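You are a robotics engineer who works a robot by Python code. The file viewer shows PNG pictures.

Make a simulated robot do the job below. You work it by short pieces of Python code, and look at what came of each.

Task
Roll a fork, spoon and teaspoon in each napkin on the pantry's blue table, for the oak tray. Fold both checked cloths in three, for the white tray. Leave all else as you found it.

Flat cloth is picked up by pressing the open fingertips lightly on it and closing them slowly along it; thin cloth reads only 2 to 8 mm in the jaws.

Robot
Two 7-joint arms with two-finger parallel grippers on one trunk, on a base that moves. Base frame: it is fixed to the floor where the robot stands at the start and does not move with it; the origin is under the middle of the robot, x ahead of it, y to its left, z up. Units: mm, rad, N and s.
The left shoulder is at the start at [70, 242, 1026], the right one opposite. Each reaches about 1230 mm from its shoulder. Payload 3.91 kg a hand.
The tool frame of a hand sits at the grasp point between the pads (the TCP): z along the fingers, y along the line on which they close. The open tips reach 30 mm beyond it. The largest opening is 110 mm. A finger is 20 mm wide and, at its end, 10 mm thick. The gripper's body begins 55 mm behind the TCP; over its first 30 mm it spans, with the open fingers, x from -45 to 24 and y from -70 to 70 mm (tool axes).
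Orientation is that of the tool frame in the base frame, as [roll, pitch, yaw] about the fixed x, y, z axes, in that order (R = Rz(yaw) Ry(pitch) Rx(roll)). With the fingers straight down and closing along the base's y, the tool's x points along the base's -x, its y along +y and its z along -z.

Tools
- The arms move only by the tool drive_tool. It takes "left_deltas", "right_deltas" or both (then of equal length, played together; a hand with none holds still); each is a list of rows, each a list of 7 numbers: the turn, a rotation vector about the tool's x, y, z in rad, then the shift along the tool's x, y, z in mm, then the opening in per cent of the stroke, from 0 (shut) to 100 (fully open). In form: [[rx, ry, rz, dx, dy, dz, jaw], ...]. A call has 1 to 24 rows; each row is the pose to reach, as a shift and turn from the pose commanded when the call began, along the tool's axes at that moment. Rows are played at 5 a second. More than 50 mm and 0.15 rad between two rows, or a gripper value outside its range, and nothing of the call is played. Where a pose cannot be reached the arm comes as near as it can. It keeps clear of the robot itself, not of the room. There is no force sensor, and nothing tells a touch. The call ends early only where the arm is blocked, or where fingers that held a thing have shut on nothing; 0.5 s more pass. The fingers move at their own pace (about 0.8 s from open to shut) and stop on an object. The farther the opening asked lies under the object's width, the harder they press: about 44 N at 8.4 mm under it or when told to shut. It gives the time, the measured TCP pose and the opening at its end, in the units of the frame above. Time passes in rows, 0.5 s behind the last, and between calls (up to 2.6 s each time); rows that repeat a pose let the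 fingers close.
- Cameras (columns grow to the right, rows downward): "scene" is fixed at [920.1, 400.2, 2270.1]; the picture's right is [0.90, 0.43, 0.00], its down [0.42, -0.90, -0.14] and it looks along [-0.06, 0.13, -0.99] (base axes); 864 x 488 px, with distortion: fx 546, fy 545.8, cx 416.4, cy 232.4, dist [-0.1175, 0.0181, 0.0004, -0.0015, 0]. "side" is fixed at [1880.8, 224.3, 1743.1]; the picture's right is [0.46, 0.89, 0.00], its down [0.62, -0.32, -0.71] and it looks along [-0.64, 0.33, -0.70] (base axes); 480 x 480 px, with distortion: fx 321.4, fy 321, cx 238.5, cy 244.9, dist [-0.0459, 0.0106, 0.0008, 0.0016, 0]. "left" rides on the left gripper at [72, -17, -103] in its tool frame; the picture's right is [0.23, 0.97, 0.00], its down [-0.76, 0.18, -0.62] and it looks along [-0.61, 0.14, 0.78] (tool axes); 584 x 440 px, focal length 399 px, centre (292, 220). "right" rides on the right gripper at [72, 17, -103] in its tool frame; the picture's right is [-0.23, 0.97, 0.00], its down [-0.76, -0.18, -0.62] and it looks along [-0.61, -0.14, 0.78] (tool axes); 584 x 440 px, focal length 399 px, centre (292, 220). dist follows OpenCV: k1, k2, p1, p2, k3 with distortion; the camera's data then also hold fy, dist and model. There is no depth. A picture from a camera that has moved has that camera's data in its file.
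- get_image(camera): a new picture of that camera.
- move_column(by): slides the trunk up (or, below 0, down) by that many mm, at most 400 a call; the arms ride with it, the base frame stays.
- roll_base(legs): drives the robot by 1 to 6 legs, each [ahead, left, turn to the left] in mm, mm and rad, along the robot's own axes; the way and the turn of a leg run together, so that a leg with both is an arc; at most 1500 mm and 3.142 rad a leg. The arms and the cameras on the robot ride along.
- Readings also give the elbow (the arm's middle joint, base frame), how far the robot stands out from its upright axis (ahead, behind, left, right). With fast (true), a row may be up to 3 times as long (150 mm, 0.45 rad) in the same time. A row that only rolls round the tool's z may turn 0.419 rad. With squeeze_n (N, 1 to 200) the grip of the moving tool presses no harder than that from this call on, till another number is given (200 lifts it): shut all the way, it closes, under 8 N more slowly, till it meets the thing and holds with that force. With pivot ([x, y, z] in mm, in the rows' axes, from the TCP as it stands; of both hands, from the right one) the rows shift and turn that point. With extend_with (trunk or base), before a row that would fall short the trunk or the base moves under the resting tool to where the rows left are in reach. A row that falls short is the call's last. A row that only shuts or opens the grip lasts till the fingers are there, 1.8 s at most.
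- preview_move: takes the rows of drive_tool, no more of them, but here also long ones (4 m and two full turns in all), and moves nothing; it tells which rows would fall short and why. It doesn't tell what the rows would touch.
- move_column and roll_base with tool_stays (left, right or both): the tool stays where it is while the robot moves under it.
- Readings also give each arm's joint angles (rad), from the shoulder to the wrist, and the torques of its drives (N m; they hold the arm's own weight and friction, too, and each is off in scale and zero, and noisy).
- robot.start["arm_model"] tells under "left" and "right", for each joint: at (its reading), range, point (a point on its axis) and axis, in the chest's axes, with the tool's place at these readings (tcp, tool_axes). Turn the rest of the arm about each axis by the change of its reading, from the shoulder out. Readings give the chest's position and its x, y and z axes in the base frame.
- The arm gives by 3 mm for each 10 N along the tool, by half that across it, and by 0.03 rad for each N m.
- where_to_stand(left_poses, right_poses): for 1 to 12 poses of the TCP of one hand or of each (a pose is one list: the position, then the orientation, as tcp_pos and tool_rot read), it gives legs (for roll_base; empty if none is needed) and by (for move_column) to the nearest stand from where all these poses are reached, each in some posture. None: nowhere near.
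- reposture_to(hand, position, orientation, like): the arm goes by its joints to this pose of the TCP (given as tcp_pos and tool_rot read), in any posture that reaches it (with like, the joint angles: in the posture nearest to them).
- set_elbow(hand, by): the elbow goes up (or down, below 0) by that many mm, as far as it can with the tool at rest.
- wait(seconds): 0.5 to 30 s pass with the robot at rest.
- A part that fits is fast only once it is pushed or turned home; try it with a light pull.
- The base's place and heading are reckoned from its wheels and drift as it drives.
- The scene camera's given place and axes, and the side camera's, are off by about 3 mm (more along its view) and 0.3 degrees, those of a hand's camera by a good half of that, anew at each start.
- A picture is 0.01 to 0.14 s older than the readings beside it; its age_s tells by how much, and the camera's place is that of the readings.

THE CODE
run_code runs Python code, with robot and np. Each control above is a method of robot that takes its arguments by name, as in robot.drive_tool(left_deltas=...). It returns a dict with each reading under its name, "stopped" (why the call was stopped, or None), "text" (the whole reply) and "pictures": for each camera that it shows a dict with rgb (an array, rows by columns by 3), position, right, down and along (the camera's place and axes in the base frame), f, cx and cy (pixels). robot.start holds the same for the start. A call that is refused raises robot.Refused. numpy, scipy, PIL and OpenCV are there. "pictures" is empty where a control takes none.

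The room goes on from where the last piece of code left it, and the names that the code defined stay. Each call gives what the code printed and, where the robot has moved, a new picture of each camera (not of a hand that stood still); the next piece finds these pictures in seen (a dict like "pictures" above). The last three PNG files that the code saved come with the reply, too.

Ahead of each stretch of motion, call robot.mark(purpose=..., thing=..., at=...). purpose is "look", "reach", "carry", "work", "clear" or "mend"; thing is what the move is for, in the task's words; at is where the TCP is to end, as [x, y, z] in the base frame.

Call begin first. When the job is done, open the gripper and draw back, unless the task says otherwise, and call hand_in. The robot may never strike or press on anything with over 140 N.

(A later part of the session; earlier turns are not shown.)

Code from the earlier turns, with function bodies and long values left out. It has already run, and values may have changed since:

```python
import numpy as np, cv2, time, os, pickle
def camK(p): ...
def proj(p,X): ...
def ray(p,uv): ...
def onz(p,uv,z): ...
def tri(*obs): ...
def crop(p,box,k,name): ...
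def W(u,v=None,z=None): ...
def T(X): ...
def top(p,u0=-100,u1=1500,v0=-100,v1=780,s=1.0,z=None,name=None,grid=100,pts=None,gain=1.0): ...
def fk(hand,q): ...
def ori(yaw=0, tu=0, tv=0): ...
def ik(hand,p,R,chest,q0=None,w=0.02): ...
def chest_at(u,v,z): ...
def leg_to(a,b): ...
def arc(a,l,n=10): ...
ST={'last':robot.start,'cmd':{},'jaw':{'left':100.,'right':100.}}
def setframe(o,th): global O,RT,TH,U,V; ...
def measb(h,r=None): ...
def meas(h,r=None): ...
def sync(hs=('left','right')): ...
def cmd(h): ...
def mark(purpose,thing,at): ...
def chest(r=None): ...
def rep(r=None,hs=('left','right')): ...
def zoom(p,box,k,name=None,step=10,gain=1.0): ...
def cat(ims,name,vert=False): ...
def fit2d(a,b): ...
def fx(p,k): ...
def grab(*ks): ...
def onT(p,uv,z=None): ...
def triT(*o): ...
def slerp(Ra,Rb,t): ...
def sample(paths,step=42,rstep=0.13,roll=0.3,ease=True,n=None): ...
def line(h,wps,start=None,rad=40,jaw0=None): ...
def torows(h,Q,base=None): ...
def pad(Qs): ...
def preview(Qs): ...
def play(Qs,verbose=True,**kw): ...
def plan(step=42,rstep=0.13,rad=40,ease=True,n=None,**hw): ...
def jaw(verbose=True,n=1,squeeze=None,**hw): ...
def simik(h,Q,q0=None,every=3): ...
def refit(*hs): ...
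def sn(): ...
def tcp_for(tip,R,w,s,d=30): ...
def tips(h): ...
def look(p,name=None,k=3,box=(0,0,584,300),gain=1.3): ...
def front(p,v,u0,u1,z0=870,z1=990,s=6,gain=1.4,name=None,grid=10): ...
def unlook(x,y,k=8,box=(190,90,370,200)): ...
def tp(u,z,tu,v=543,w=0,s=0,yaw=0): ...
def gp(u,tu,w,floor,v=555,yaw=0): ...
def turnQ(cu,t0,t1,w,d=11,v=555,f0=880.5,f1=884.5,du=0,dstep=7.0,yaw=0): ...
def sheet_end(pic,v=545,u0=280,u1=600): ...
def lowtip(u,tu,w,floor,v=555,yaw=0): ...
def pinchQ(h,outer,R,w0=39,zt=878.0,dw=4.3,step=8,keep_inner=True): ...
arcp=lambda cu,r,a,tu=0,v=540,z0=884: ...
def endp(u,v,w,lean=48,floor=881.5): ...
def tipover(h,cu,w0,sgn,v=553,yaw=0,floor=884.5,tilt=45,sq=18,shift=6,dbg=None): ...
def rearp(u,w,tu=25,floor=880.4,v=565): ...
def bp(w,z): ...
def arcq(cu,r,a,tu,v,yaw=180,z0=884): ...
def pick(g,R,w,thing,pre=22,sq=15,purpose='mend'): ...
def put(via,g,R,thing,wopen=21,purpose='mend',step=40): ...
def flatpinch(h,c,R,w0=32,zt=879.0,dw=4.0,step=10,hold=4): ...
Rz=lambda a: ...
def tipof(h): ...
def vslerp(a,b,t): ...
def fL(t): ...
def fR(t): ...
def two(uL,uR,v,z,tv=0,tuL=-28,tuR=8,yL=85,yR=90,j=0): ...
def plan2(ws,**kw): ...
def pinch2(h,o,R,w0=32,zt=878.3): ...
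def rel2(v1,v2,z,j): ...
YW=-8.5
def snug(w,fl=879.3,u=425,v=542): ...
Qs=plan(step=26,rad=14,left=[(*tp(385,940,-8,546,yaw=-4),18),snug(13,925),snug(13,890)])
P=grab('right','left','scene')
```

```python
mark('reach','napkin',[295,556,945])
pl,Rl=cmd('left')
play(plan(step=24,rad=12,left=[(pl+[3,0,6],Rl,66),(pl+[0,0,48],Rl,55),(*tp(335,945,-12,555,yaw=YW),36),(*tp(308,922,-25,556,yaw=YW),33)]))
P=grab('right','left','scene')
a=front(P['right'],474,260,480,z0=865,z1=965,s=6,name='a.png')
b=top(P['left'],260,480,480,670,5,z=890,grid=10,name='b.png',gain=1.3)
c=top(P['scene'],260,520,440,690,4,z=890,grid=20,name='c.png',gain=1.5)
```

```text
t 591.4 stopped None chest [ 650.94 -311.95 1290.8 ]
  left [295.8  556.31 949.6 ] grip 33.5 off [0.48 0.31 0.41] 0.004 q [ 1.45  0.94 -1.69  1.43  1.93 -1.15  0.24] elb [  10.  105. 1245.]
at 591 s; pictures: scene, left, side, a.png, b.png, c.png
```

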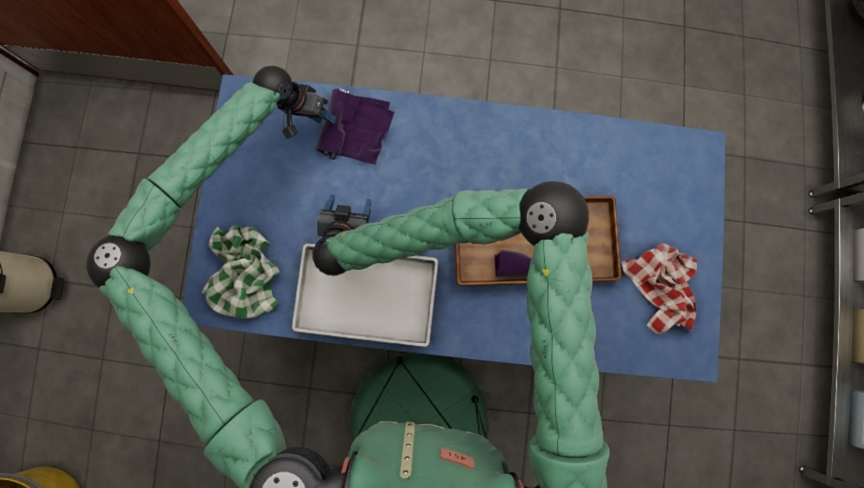

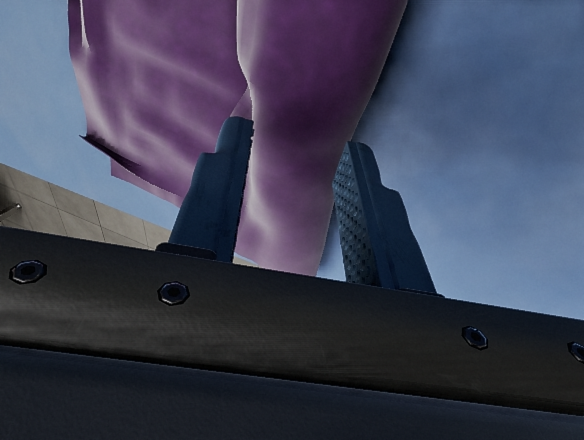

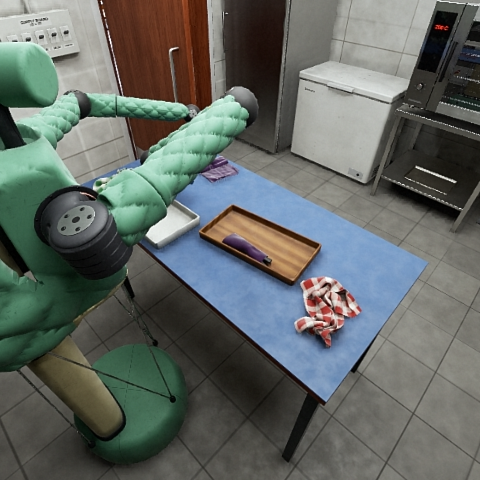

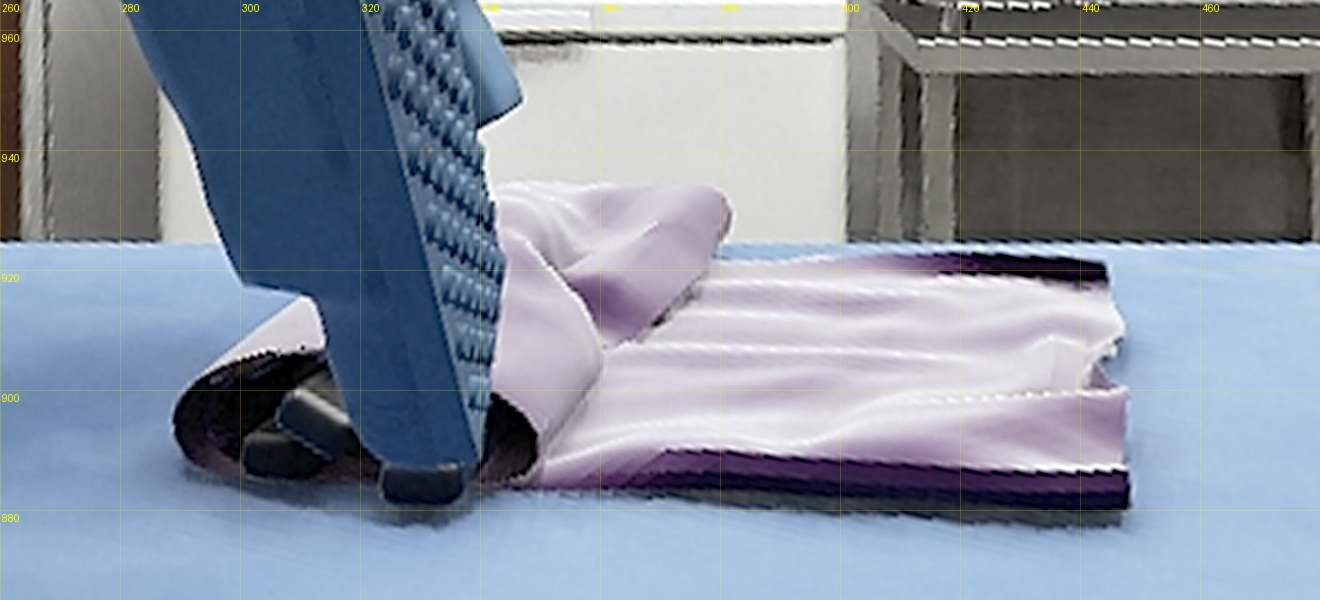

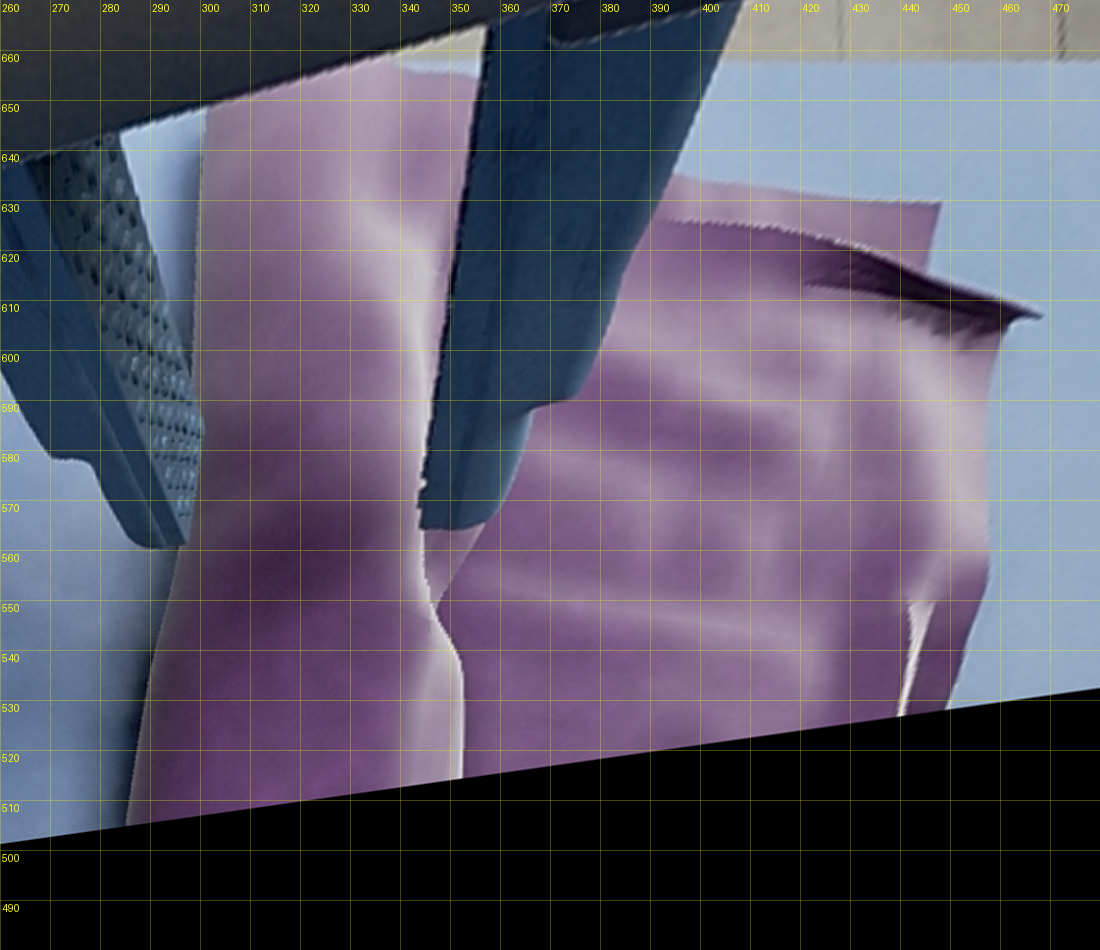

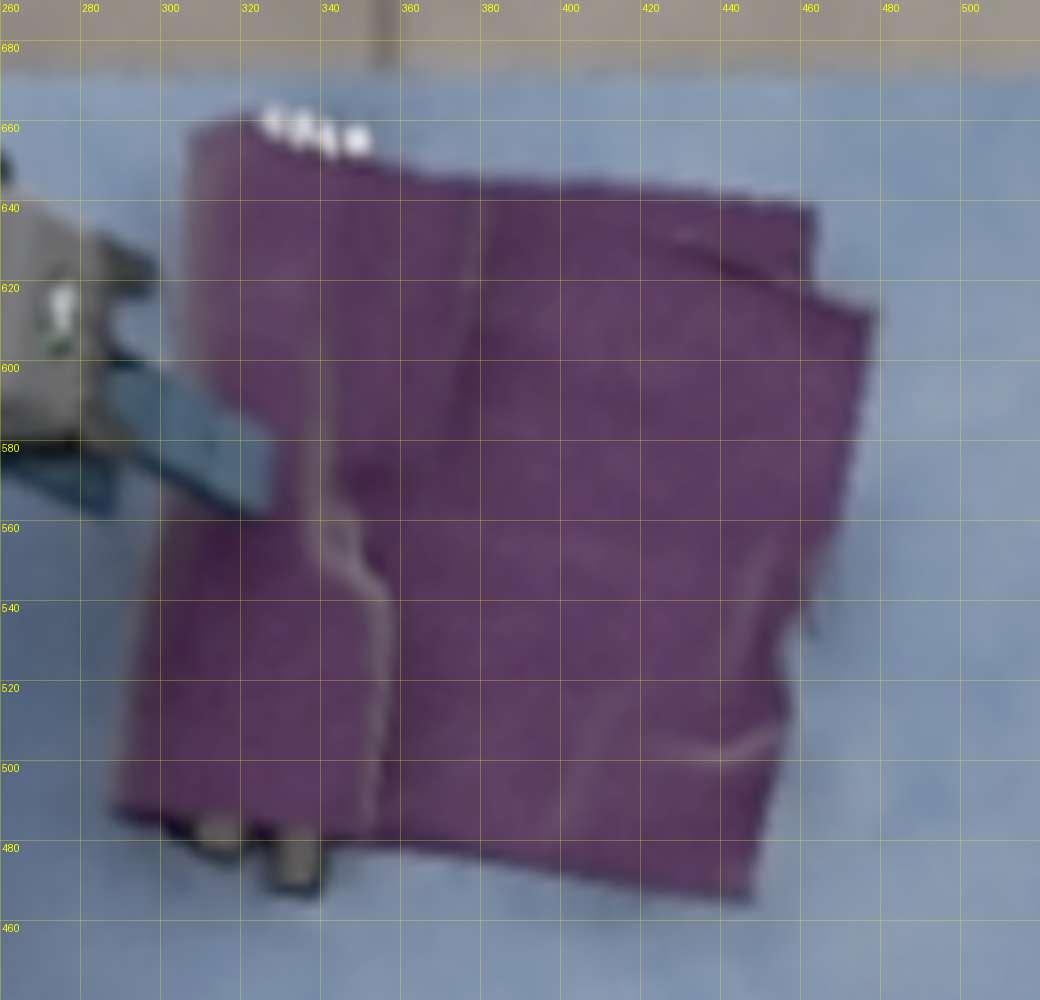

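```python
mark('work','napkin',[425,548,915])
Q=[lowtip(289,-25,33,f_,v=556,yaw=YW) for f_ in (898,889,883,880.0)]
Q+=[lowtip(u_,-25,w_,880.0,v=556-(u_-289)*.15,yaw=YW) for u_,w_ in ((293,29),(297,25))]
play({'left':Q},squeeze_n=15)
jaw(left=0,squeeze=15)
print(tipof('left'))
P=grab('right','left')
a=front(P['right'],474,260,480,z0=865,z1=965,s=6,name='a.png')
b=look(P['left'],name='b.png',k=2,box=(0,0,584,440))
```

```text
t 593.0 stopped None chest [ 651.18 -312.14 1290.8 ]
  left [295.99 553.67 916.4 ] grip 24.4 off [ 0.46  0.72 -0.24] 0.004 q [ 1.4   0.93 -1.68  1.42  1.92 -1.12  0.22] elb [  13.  105. 1229.]
t 595.2 stopped None chest [ 651.45 -312.57 1290.9 ]
  left [295.83 553.52 918.  ] grip 5.2 off [0.3  0.57 1.36] 0.006 q [ 1.4   0.93 -1.68  1.41  1.92 -1.12  0.22] elb [  13.  106. 1229.]
[308.2  552.95 889.45]
at 595 s; pictures: scene, left, side, a.png, b.png
```

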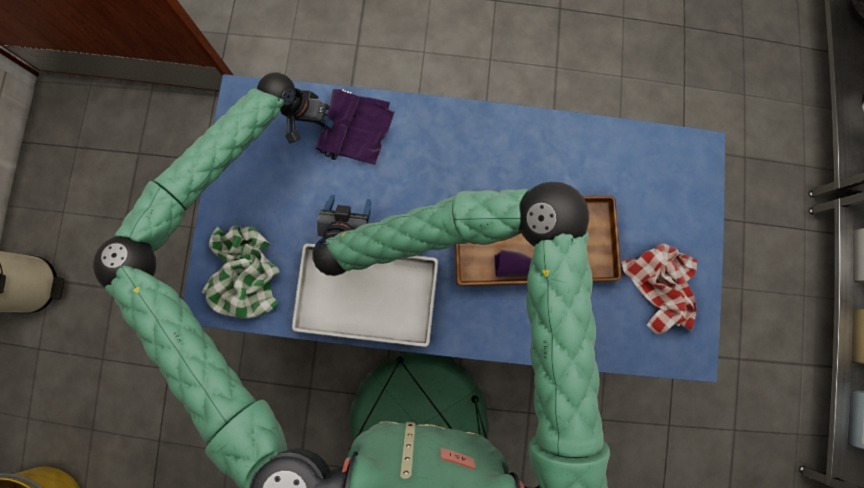

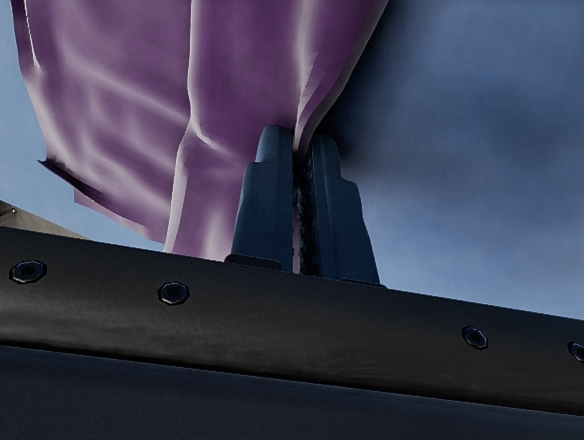

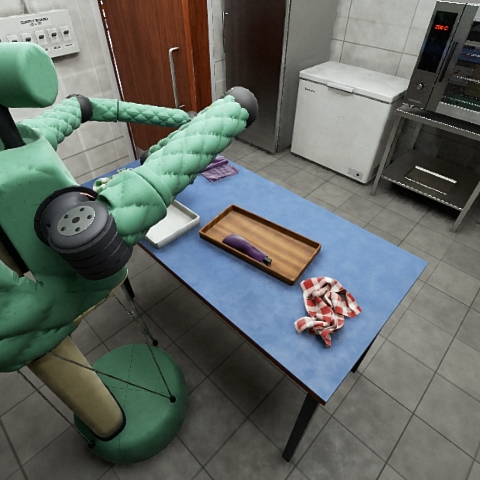

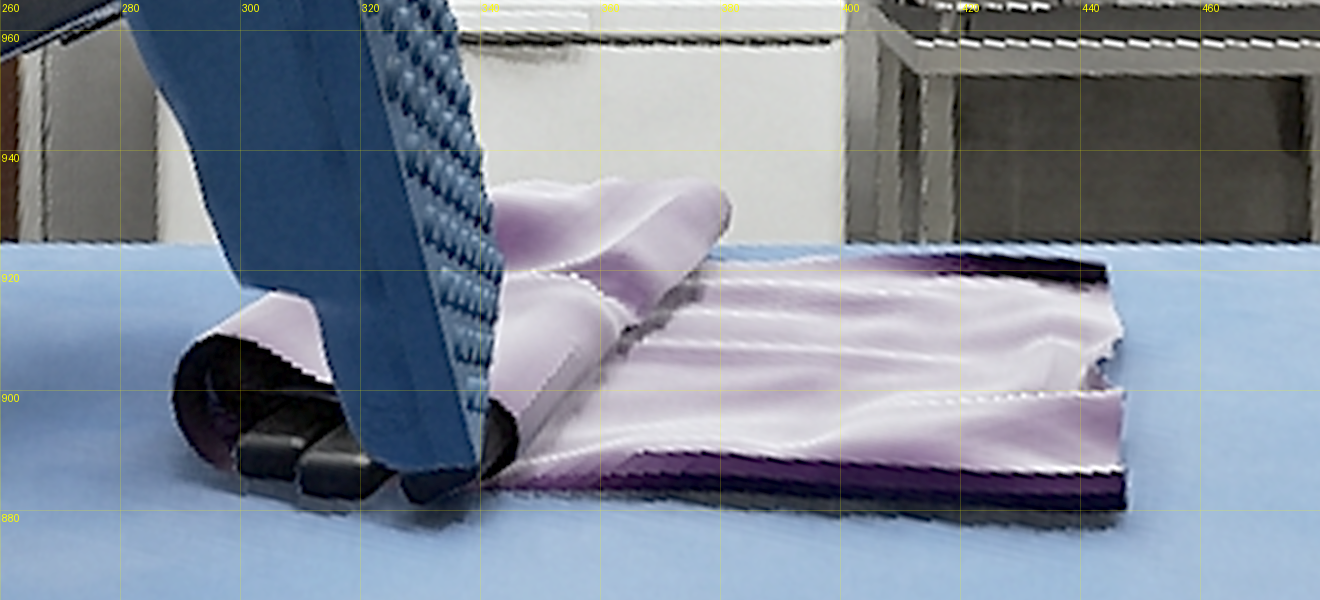

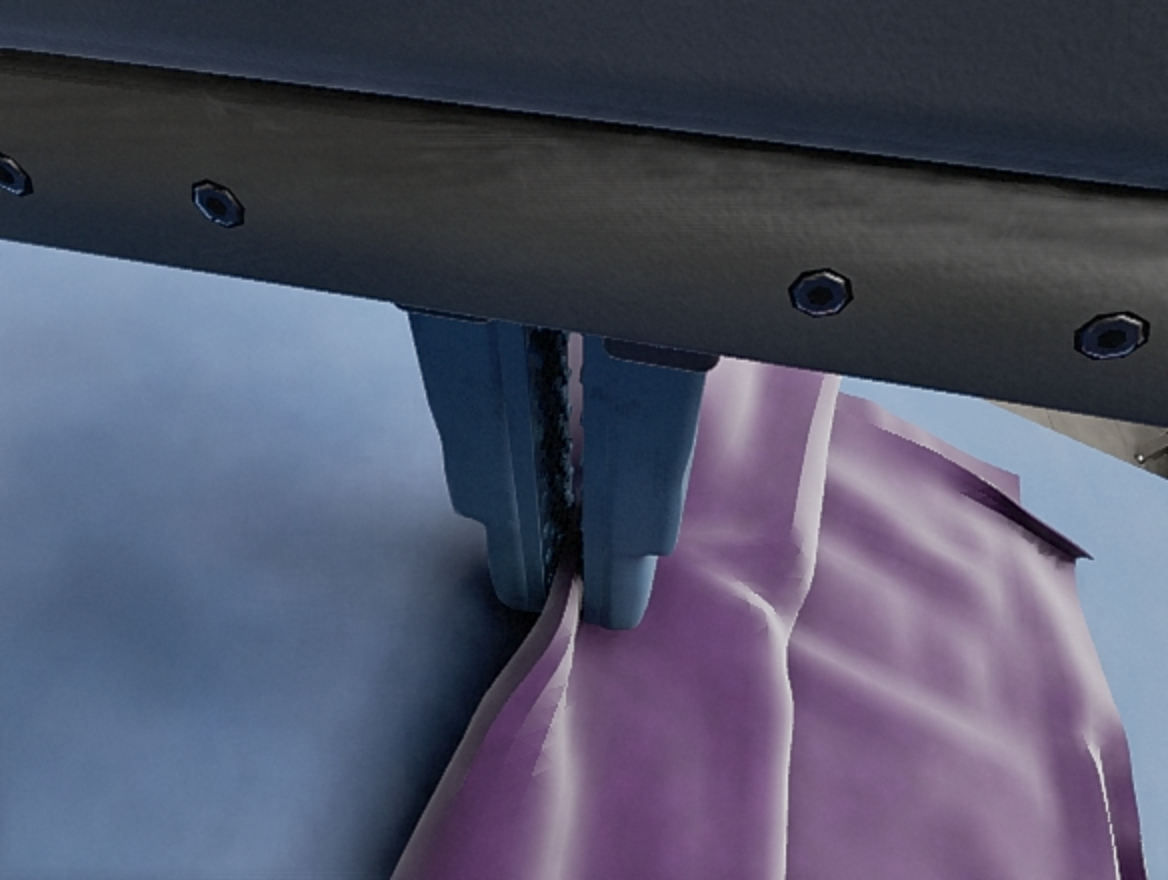

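```python
def rp(u,z,tu,u0=308,v0=553): return (*tp(u,z,tu,v0-(u-u0)*0.13,yaw=YW),0)
play(plan(step=11,rad=8,left=[rp(314,911,-18),rp(332,928,-3),rp(356,932,14),rp(382,922,32),rp(400,905,46),rp(406,897,50)]))
P=grab('right','left','scene')
a=front(P['right'],474,300,500,z0=865,z1=965,s=6,name='a.png')
b=look(P['left'],name='b.png',k=2,box=(0,0,584,440))
c=top(P['scene'],260,520,440,690,4,z=890,grid=20,name='c.png',gain=1.5)
```

```text
t 599.1 stopped None chest [ 654.07 -310.98 1291.  ]
  left [428.96 540.7  916.8 ] grip 4.7 off [-0.02  0.44  0.52] 0.003 q [ 1.64  0.41 -2.16  1.44  1.27 -1.78  0.93] elb [ 240.  262. 1305.]
at 599 s; pictures: scene, left, side, a.png, b.png, c.png
```

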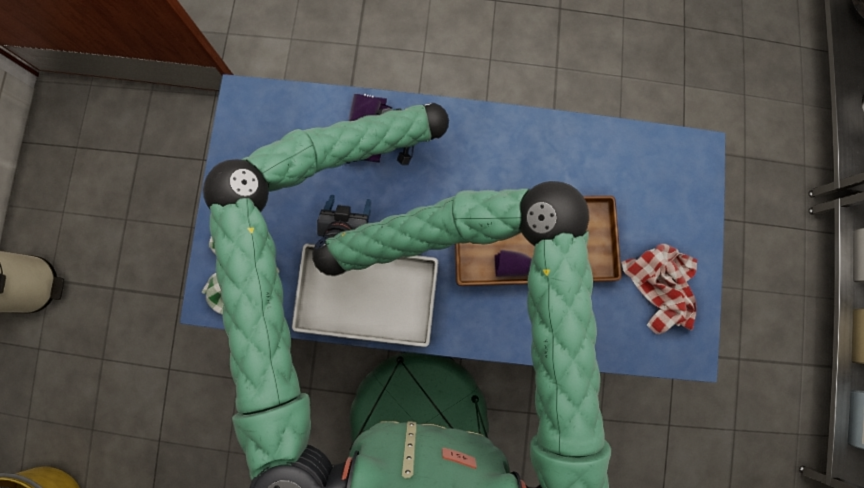

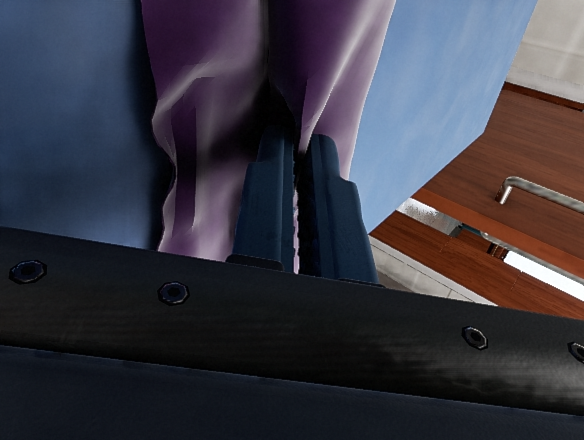

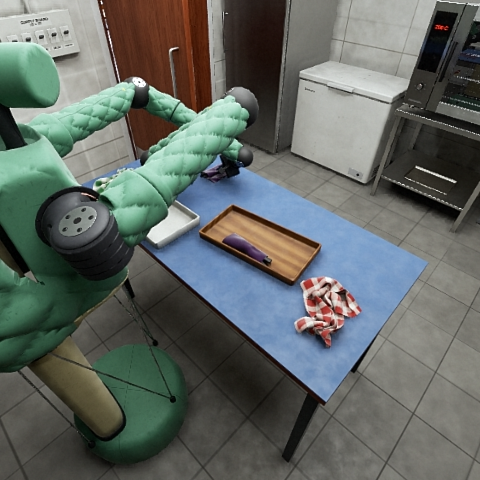

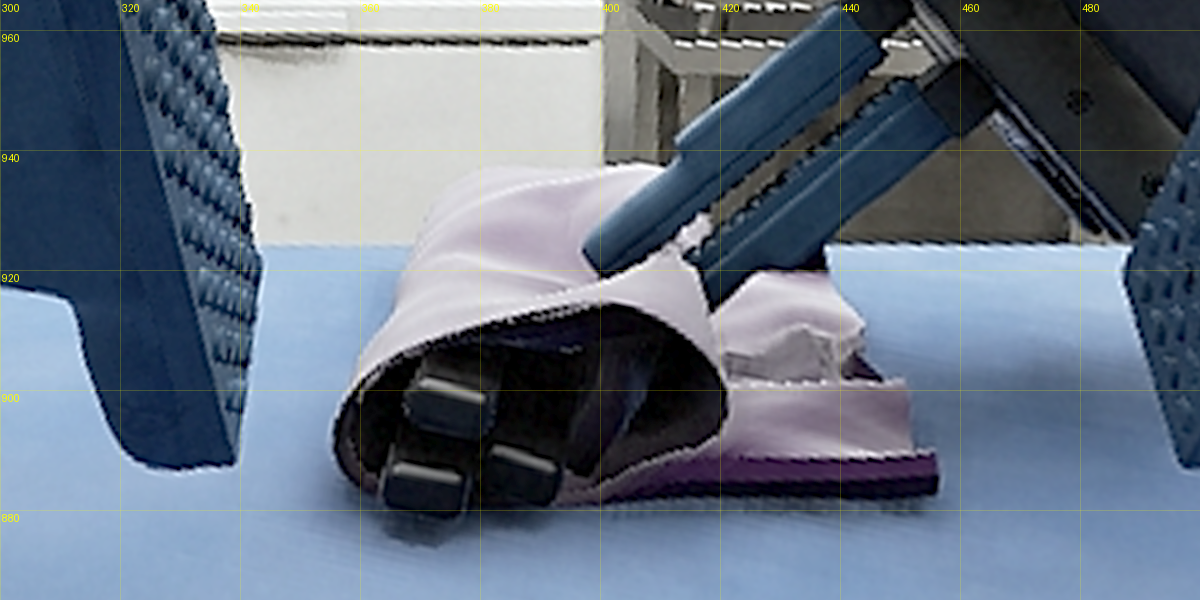

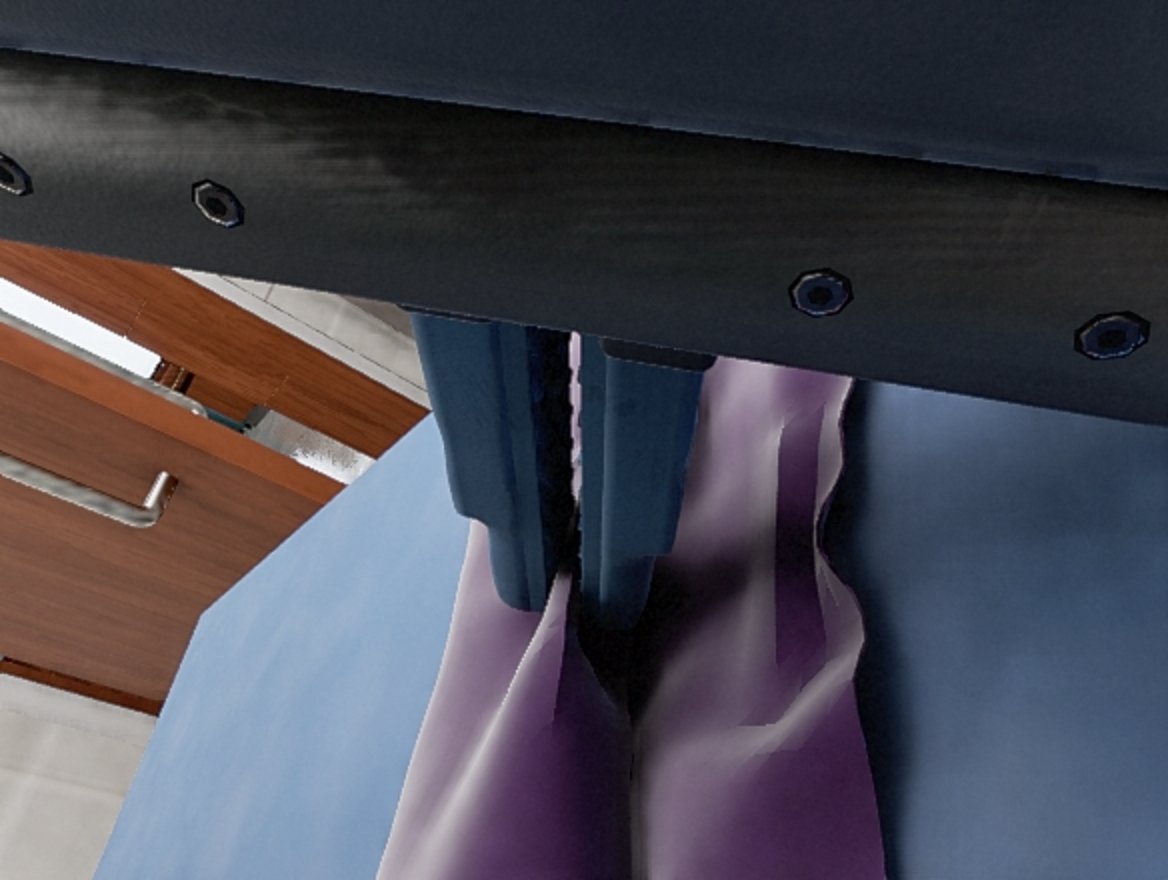

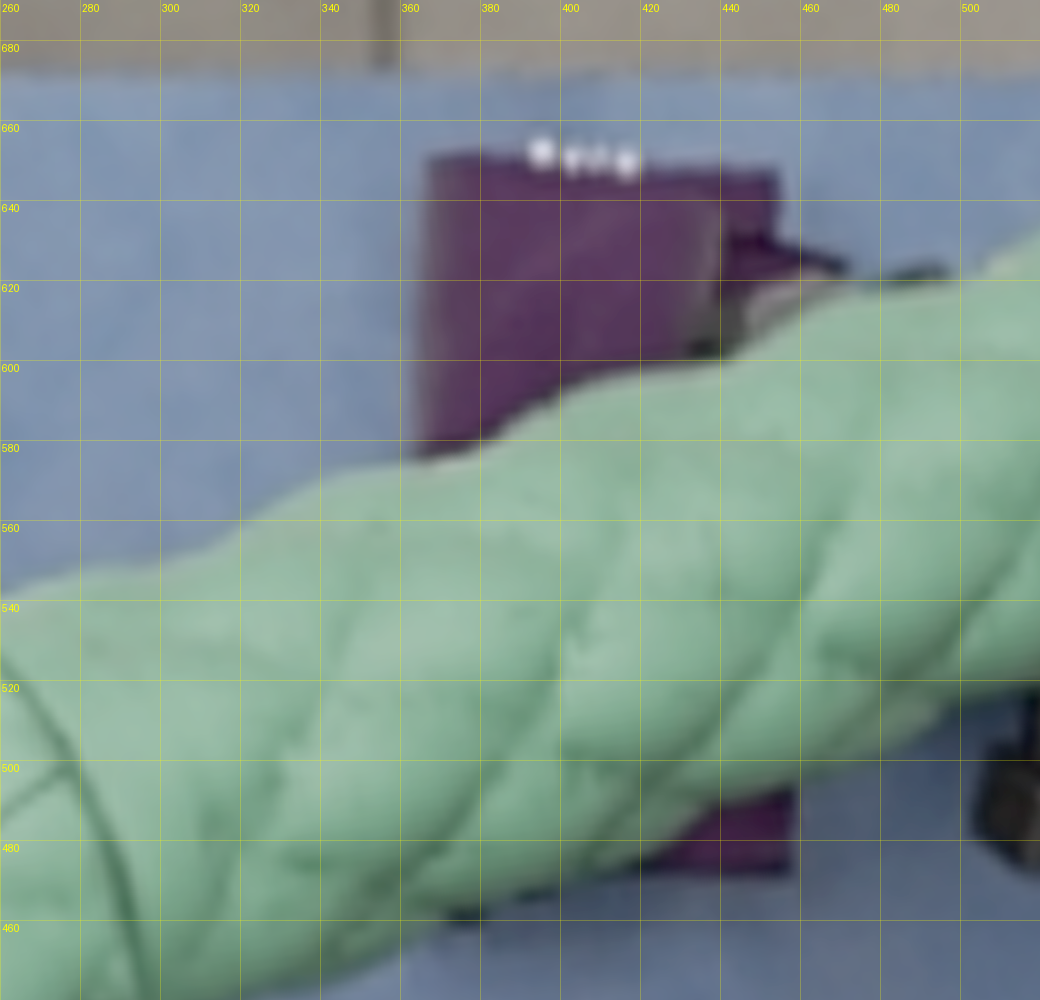

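```python
mark('reach','napkin',[355,552,950])
pl,Rl=cmd('left'); p1=pl+[0,0,2]
play({'left':[(p1,Rl,15),(p1,Rl,15)]},False)
YW=-3
play(plan(step=26,rad=14,left=[(p1+[18,-2,8],Rl,15),(p1+[24,-2,45],ori(-7,42),18),(*tp(402,958,5,548,yaw=-5),28),(*tp(366,927,-25,552,yaw=YW),33)]))
P=grab('right','left','scene')
a=front(P['right'],474,300,500,z0=865,z1=965,s=6,name='a.png')
b=top(P['left'],310,500,480,670,5,z=890,grid=10,name='b.png',gain=1.3)
c=top(P['scene'],300,520,440,690,4,z=890,grid=20,name='c.png',gain=1.5)
```

```text
t 603.1 stopped None chest [ 651.23 -311.73 1291.7 ]
  left [353.45 552.59 953.7 ] grip 32.8 off [ 0.13  0.59 -0.49] 0.005 q [ 1.43  0.9  -1.65  1.48  1.88 -1.13  0.44] elb [  25.  121. 1238.]
at 603 s; pictures: scene, left, side, a.png, b.png, c.png
```

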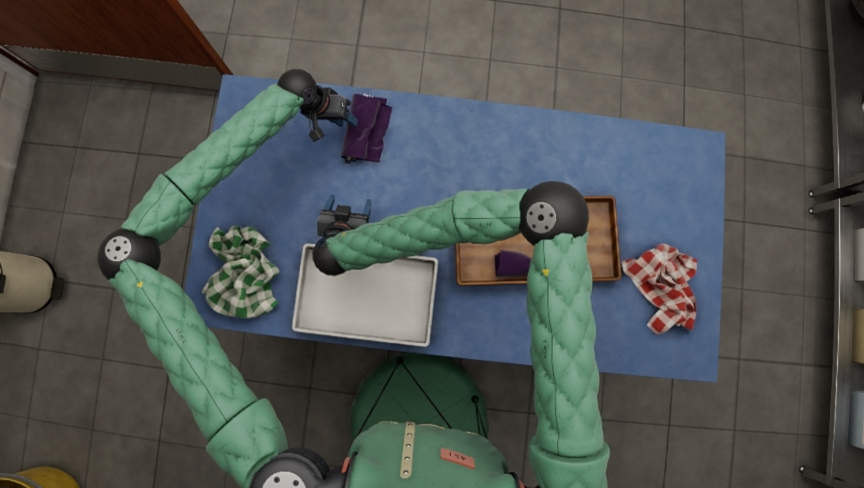

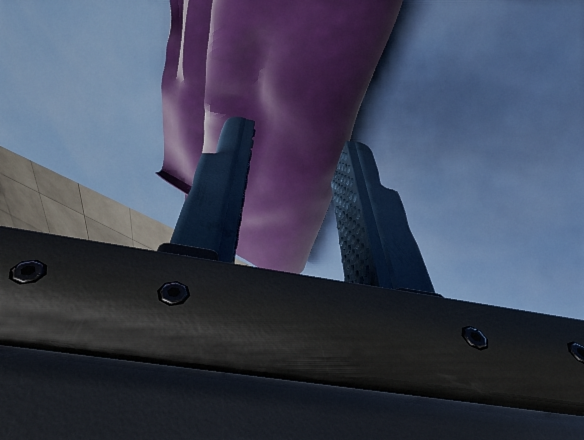

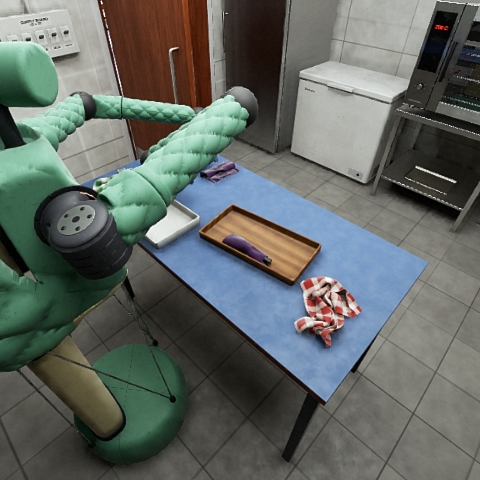

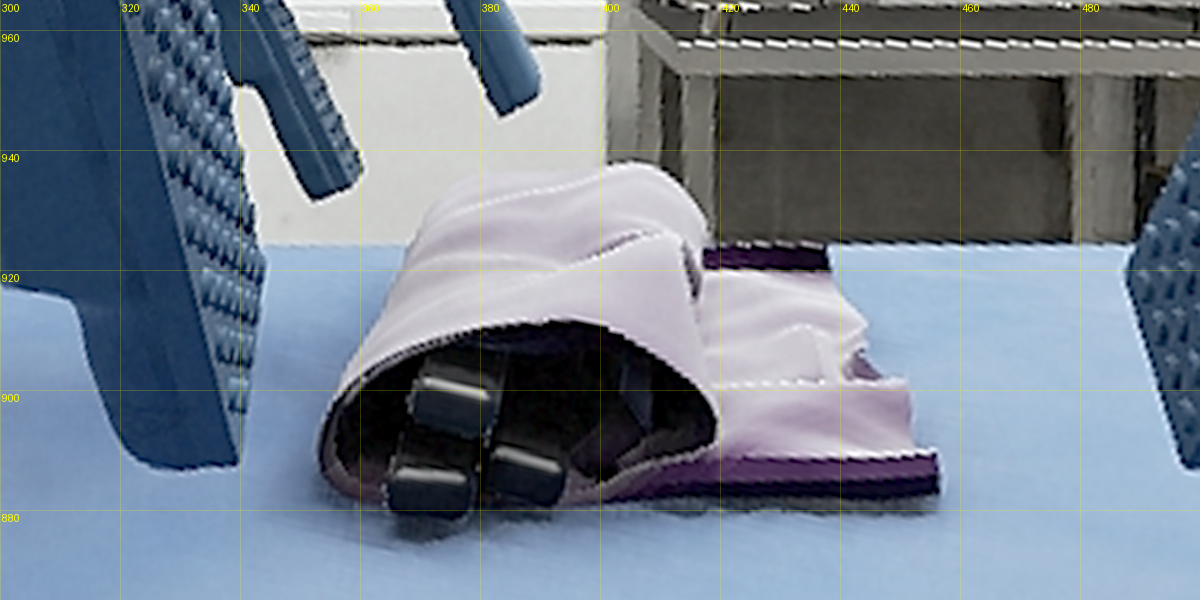

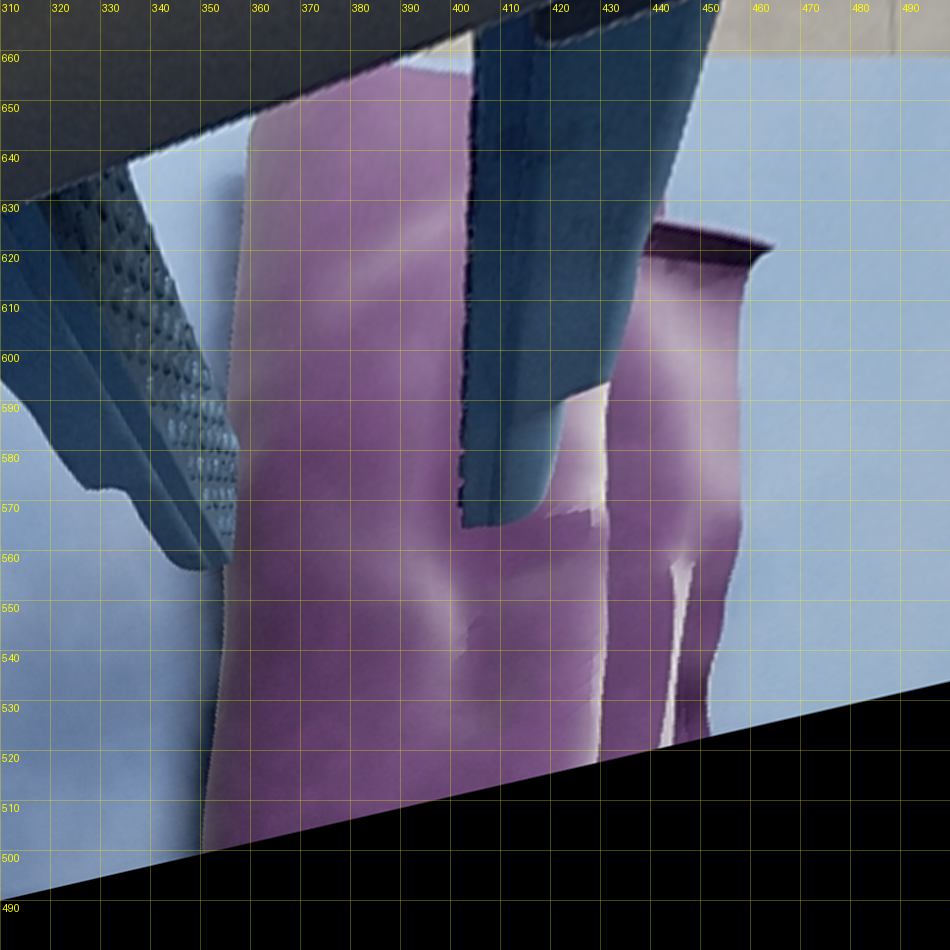

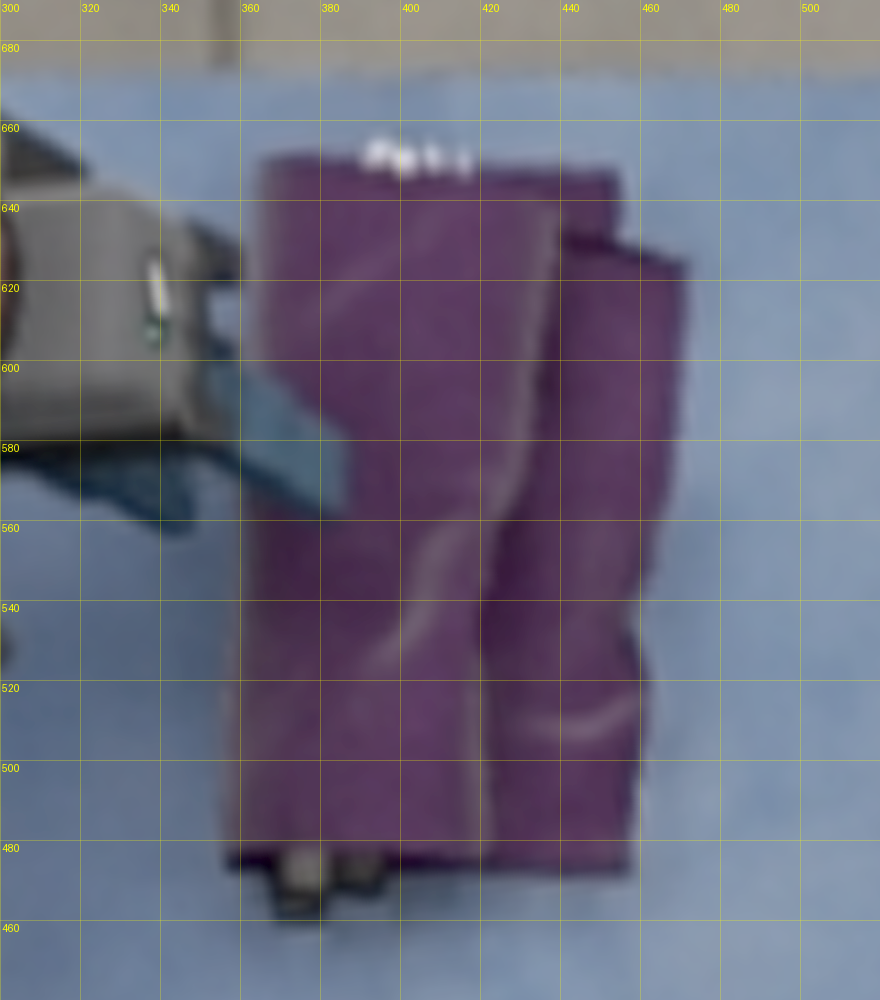

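```python
mark('work','napkin',[495,548,917])
Q=[lowtip(348,-25,32,f_,v=552,yaw=YW) for f_ in (902,891,884,880.0)]
Q+=[lowtip(u_,-25,w_,880.0,v=552,yaw=YW) for u_,w_ in ((352,28),(356,24))]
play({'left':Q},False,squeeze_n=15)
jaw(left=0,squeeze=15)
t0=tipof('left'); print(t0)
g1=ST['last']['left_grip_width']
P=grab('right','left')
a=front(P['right'],474,300,500,z0=865,z1=965,s=6,name='a.png')
b=look(P['left'],name='b.png',k=2,box=(0,0,584,440))
```

```text
t 606.5 stopped None chest [ 651.6  -311.87 1289.9 ]
  left [354.41 551.16 917.1 ] grip 6.8 off [ 0.23 -0.21  0.62] 0.003 q [ 1.4   0.88 -1.67  1.46  1.88 -1.09  0.42] elb [  29.  124. 1224.]
[366.86 551.37 889.29]
at 607 s; pictures: scene, left, side, a.png, b.png
```

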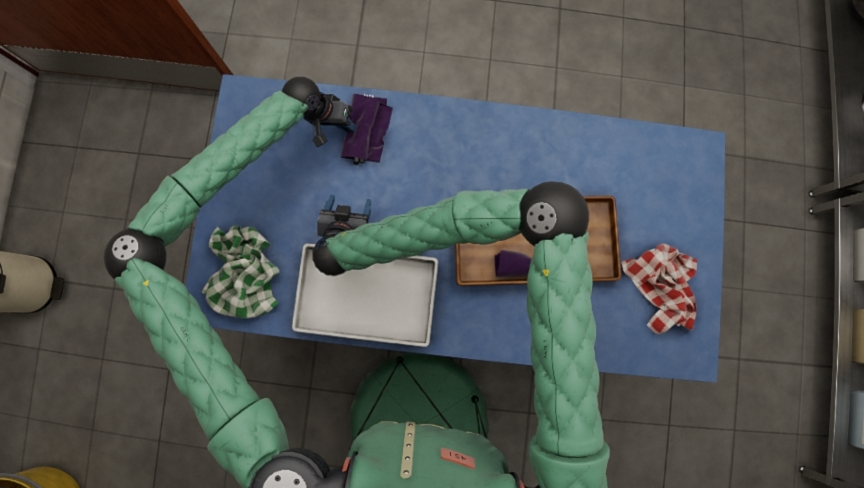

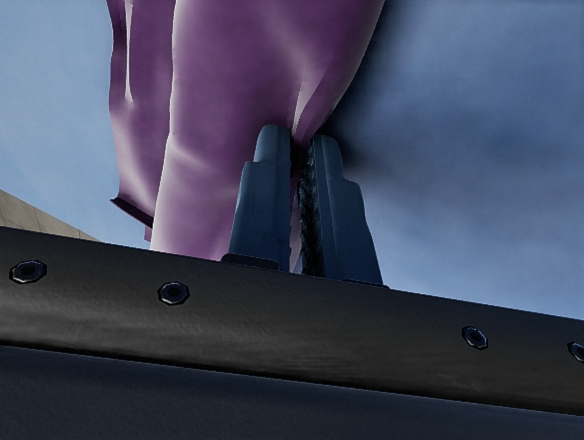

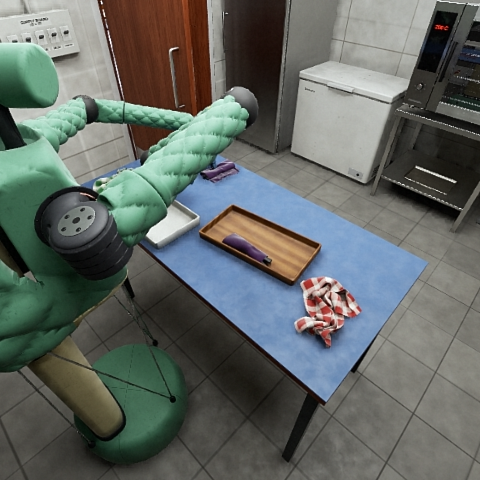

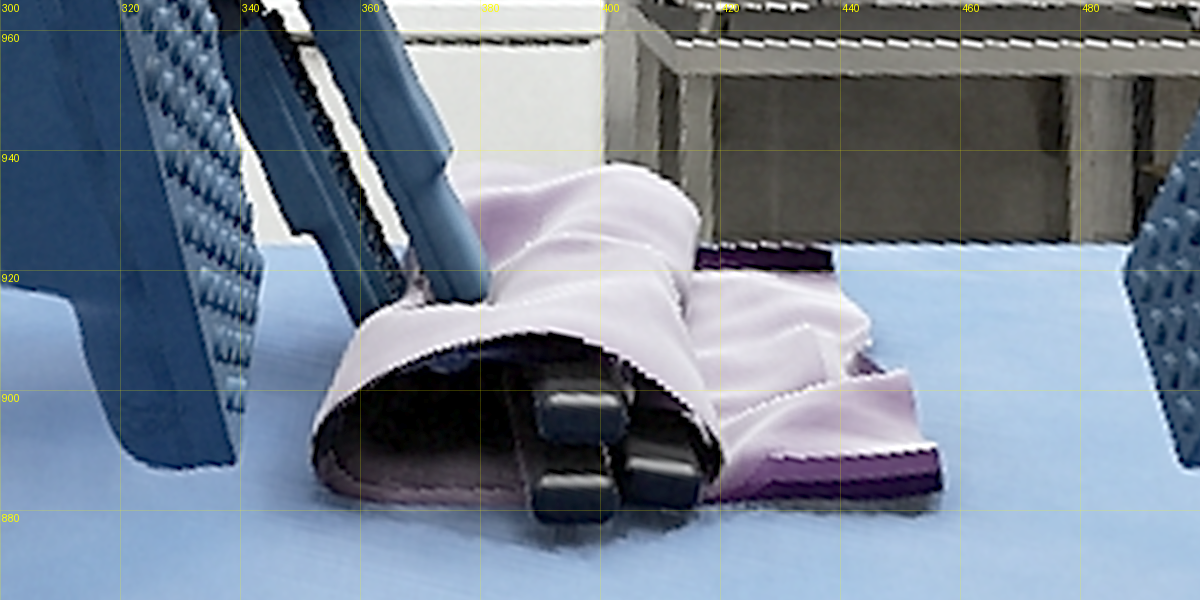

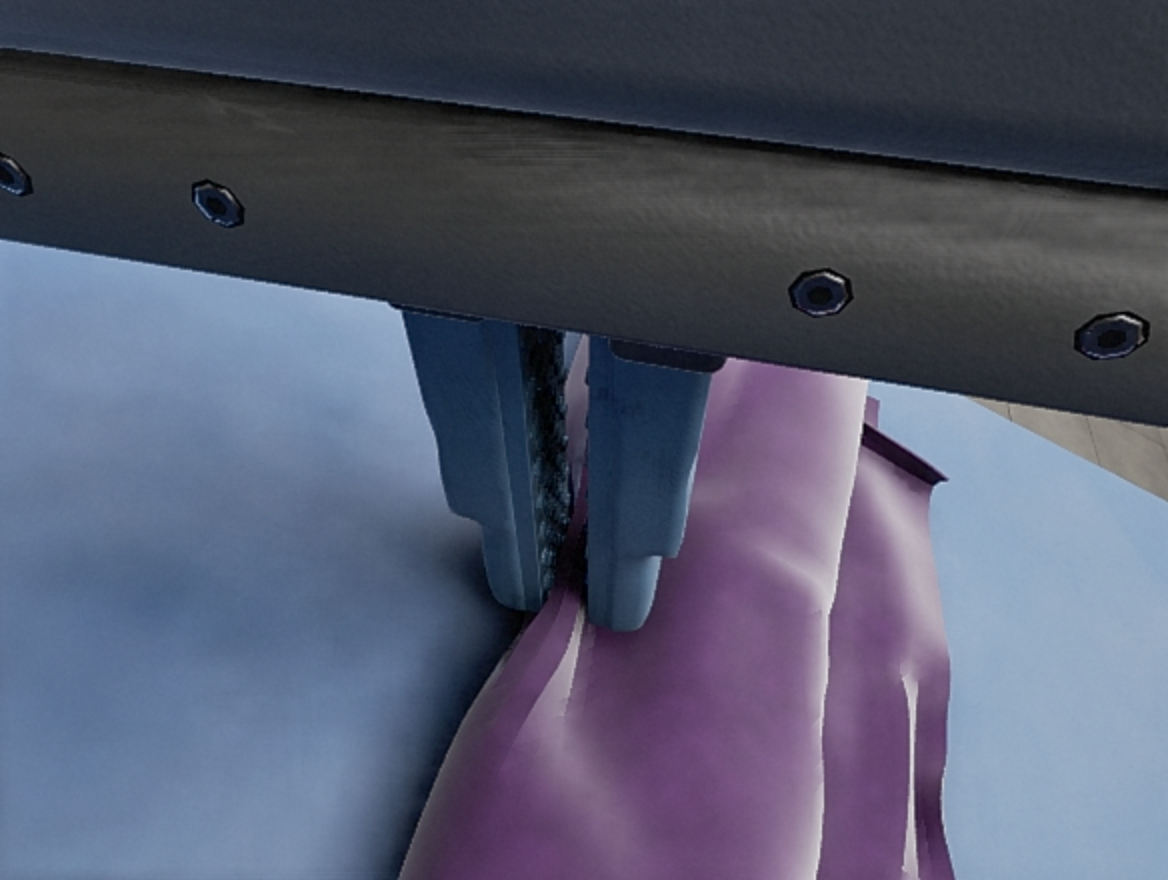

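```python
def rp(u,z,tu): return (*tp(u,z,tu,551-(u-367)*0.04,yaw=YW),0)
play(plan(step=11,rad=8,left=[rp(373,911,-18),rp(391,929,-3),rp(417,934,14),rp(444,924,32),rp(464,906,46),rp(471,898,50)]))
P1=grab('right')
mark('reach','napkin',[455,548,960])
pl,Rl=cmd('left'); p1=pl+[0,0,2]
play({'left':[(p1,Rl,17),(p1,Rl,17)]},False)
play(plan(step=26,rad=14,left=[(p1+[20,-1,8],Rl,17),(p1+[24,-1,48],ori(YW,40),25),((456,546,975),ori(YW,0),82)]))
P=grab('right','left','scene')
a=cat([front(P1['right'],474,350,550,z0=870,z1=950,s=6),front(P['right'],474,350,550,z0=870,z1=950,s=6)],'a.png',vert=True)
b=top(P['left'],370,560,480,670,5,z=890,grid=10,name='b.png',gain=1.3)
c=top(P['scene'],350,570,440,690,4,z=890,grid=20,name='c.png',gain=1.5)
```

```text
t 611.0 stopped None chest [ 654.52 -310.93 1292.  ]
  left [494.25 547.16 917.9 ] grip 6.2 off [0.27 0.32 0.62] 0.005 q [ 1.62  0.31 -2.14  1.37  1.31 -1.81  1.04] elb [ 291.  277. 1297.]
t 614.1 stopped None chest [ 653.2 -311.3 1291.8]
  left [456.59 546.07 975.3 ] grip 81.4 off [0.59 0.07 0.3 ] 0.003 q [ 1.58  0.69 -1.8   1.56  1.57 -1.34  0.83] elb [ 108.  195. 1286.]
at 614 s; pictures: scene, left, side, a.png, b.png, c.png
```

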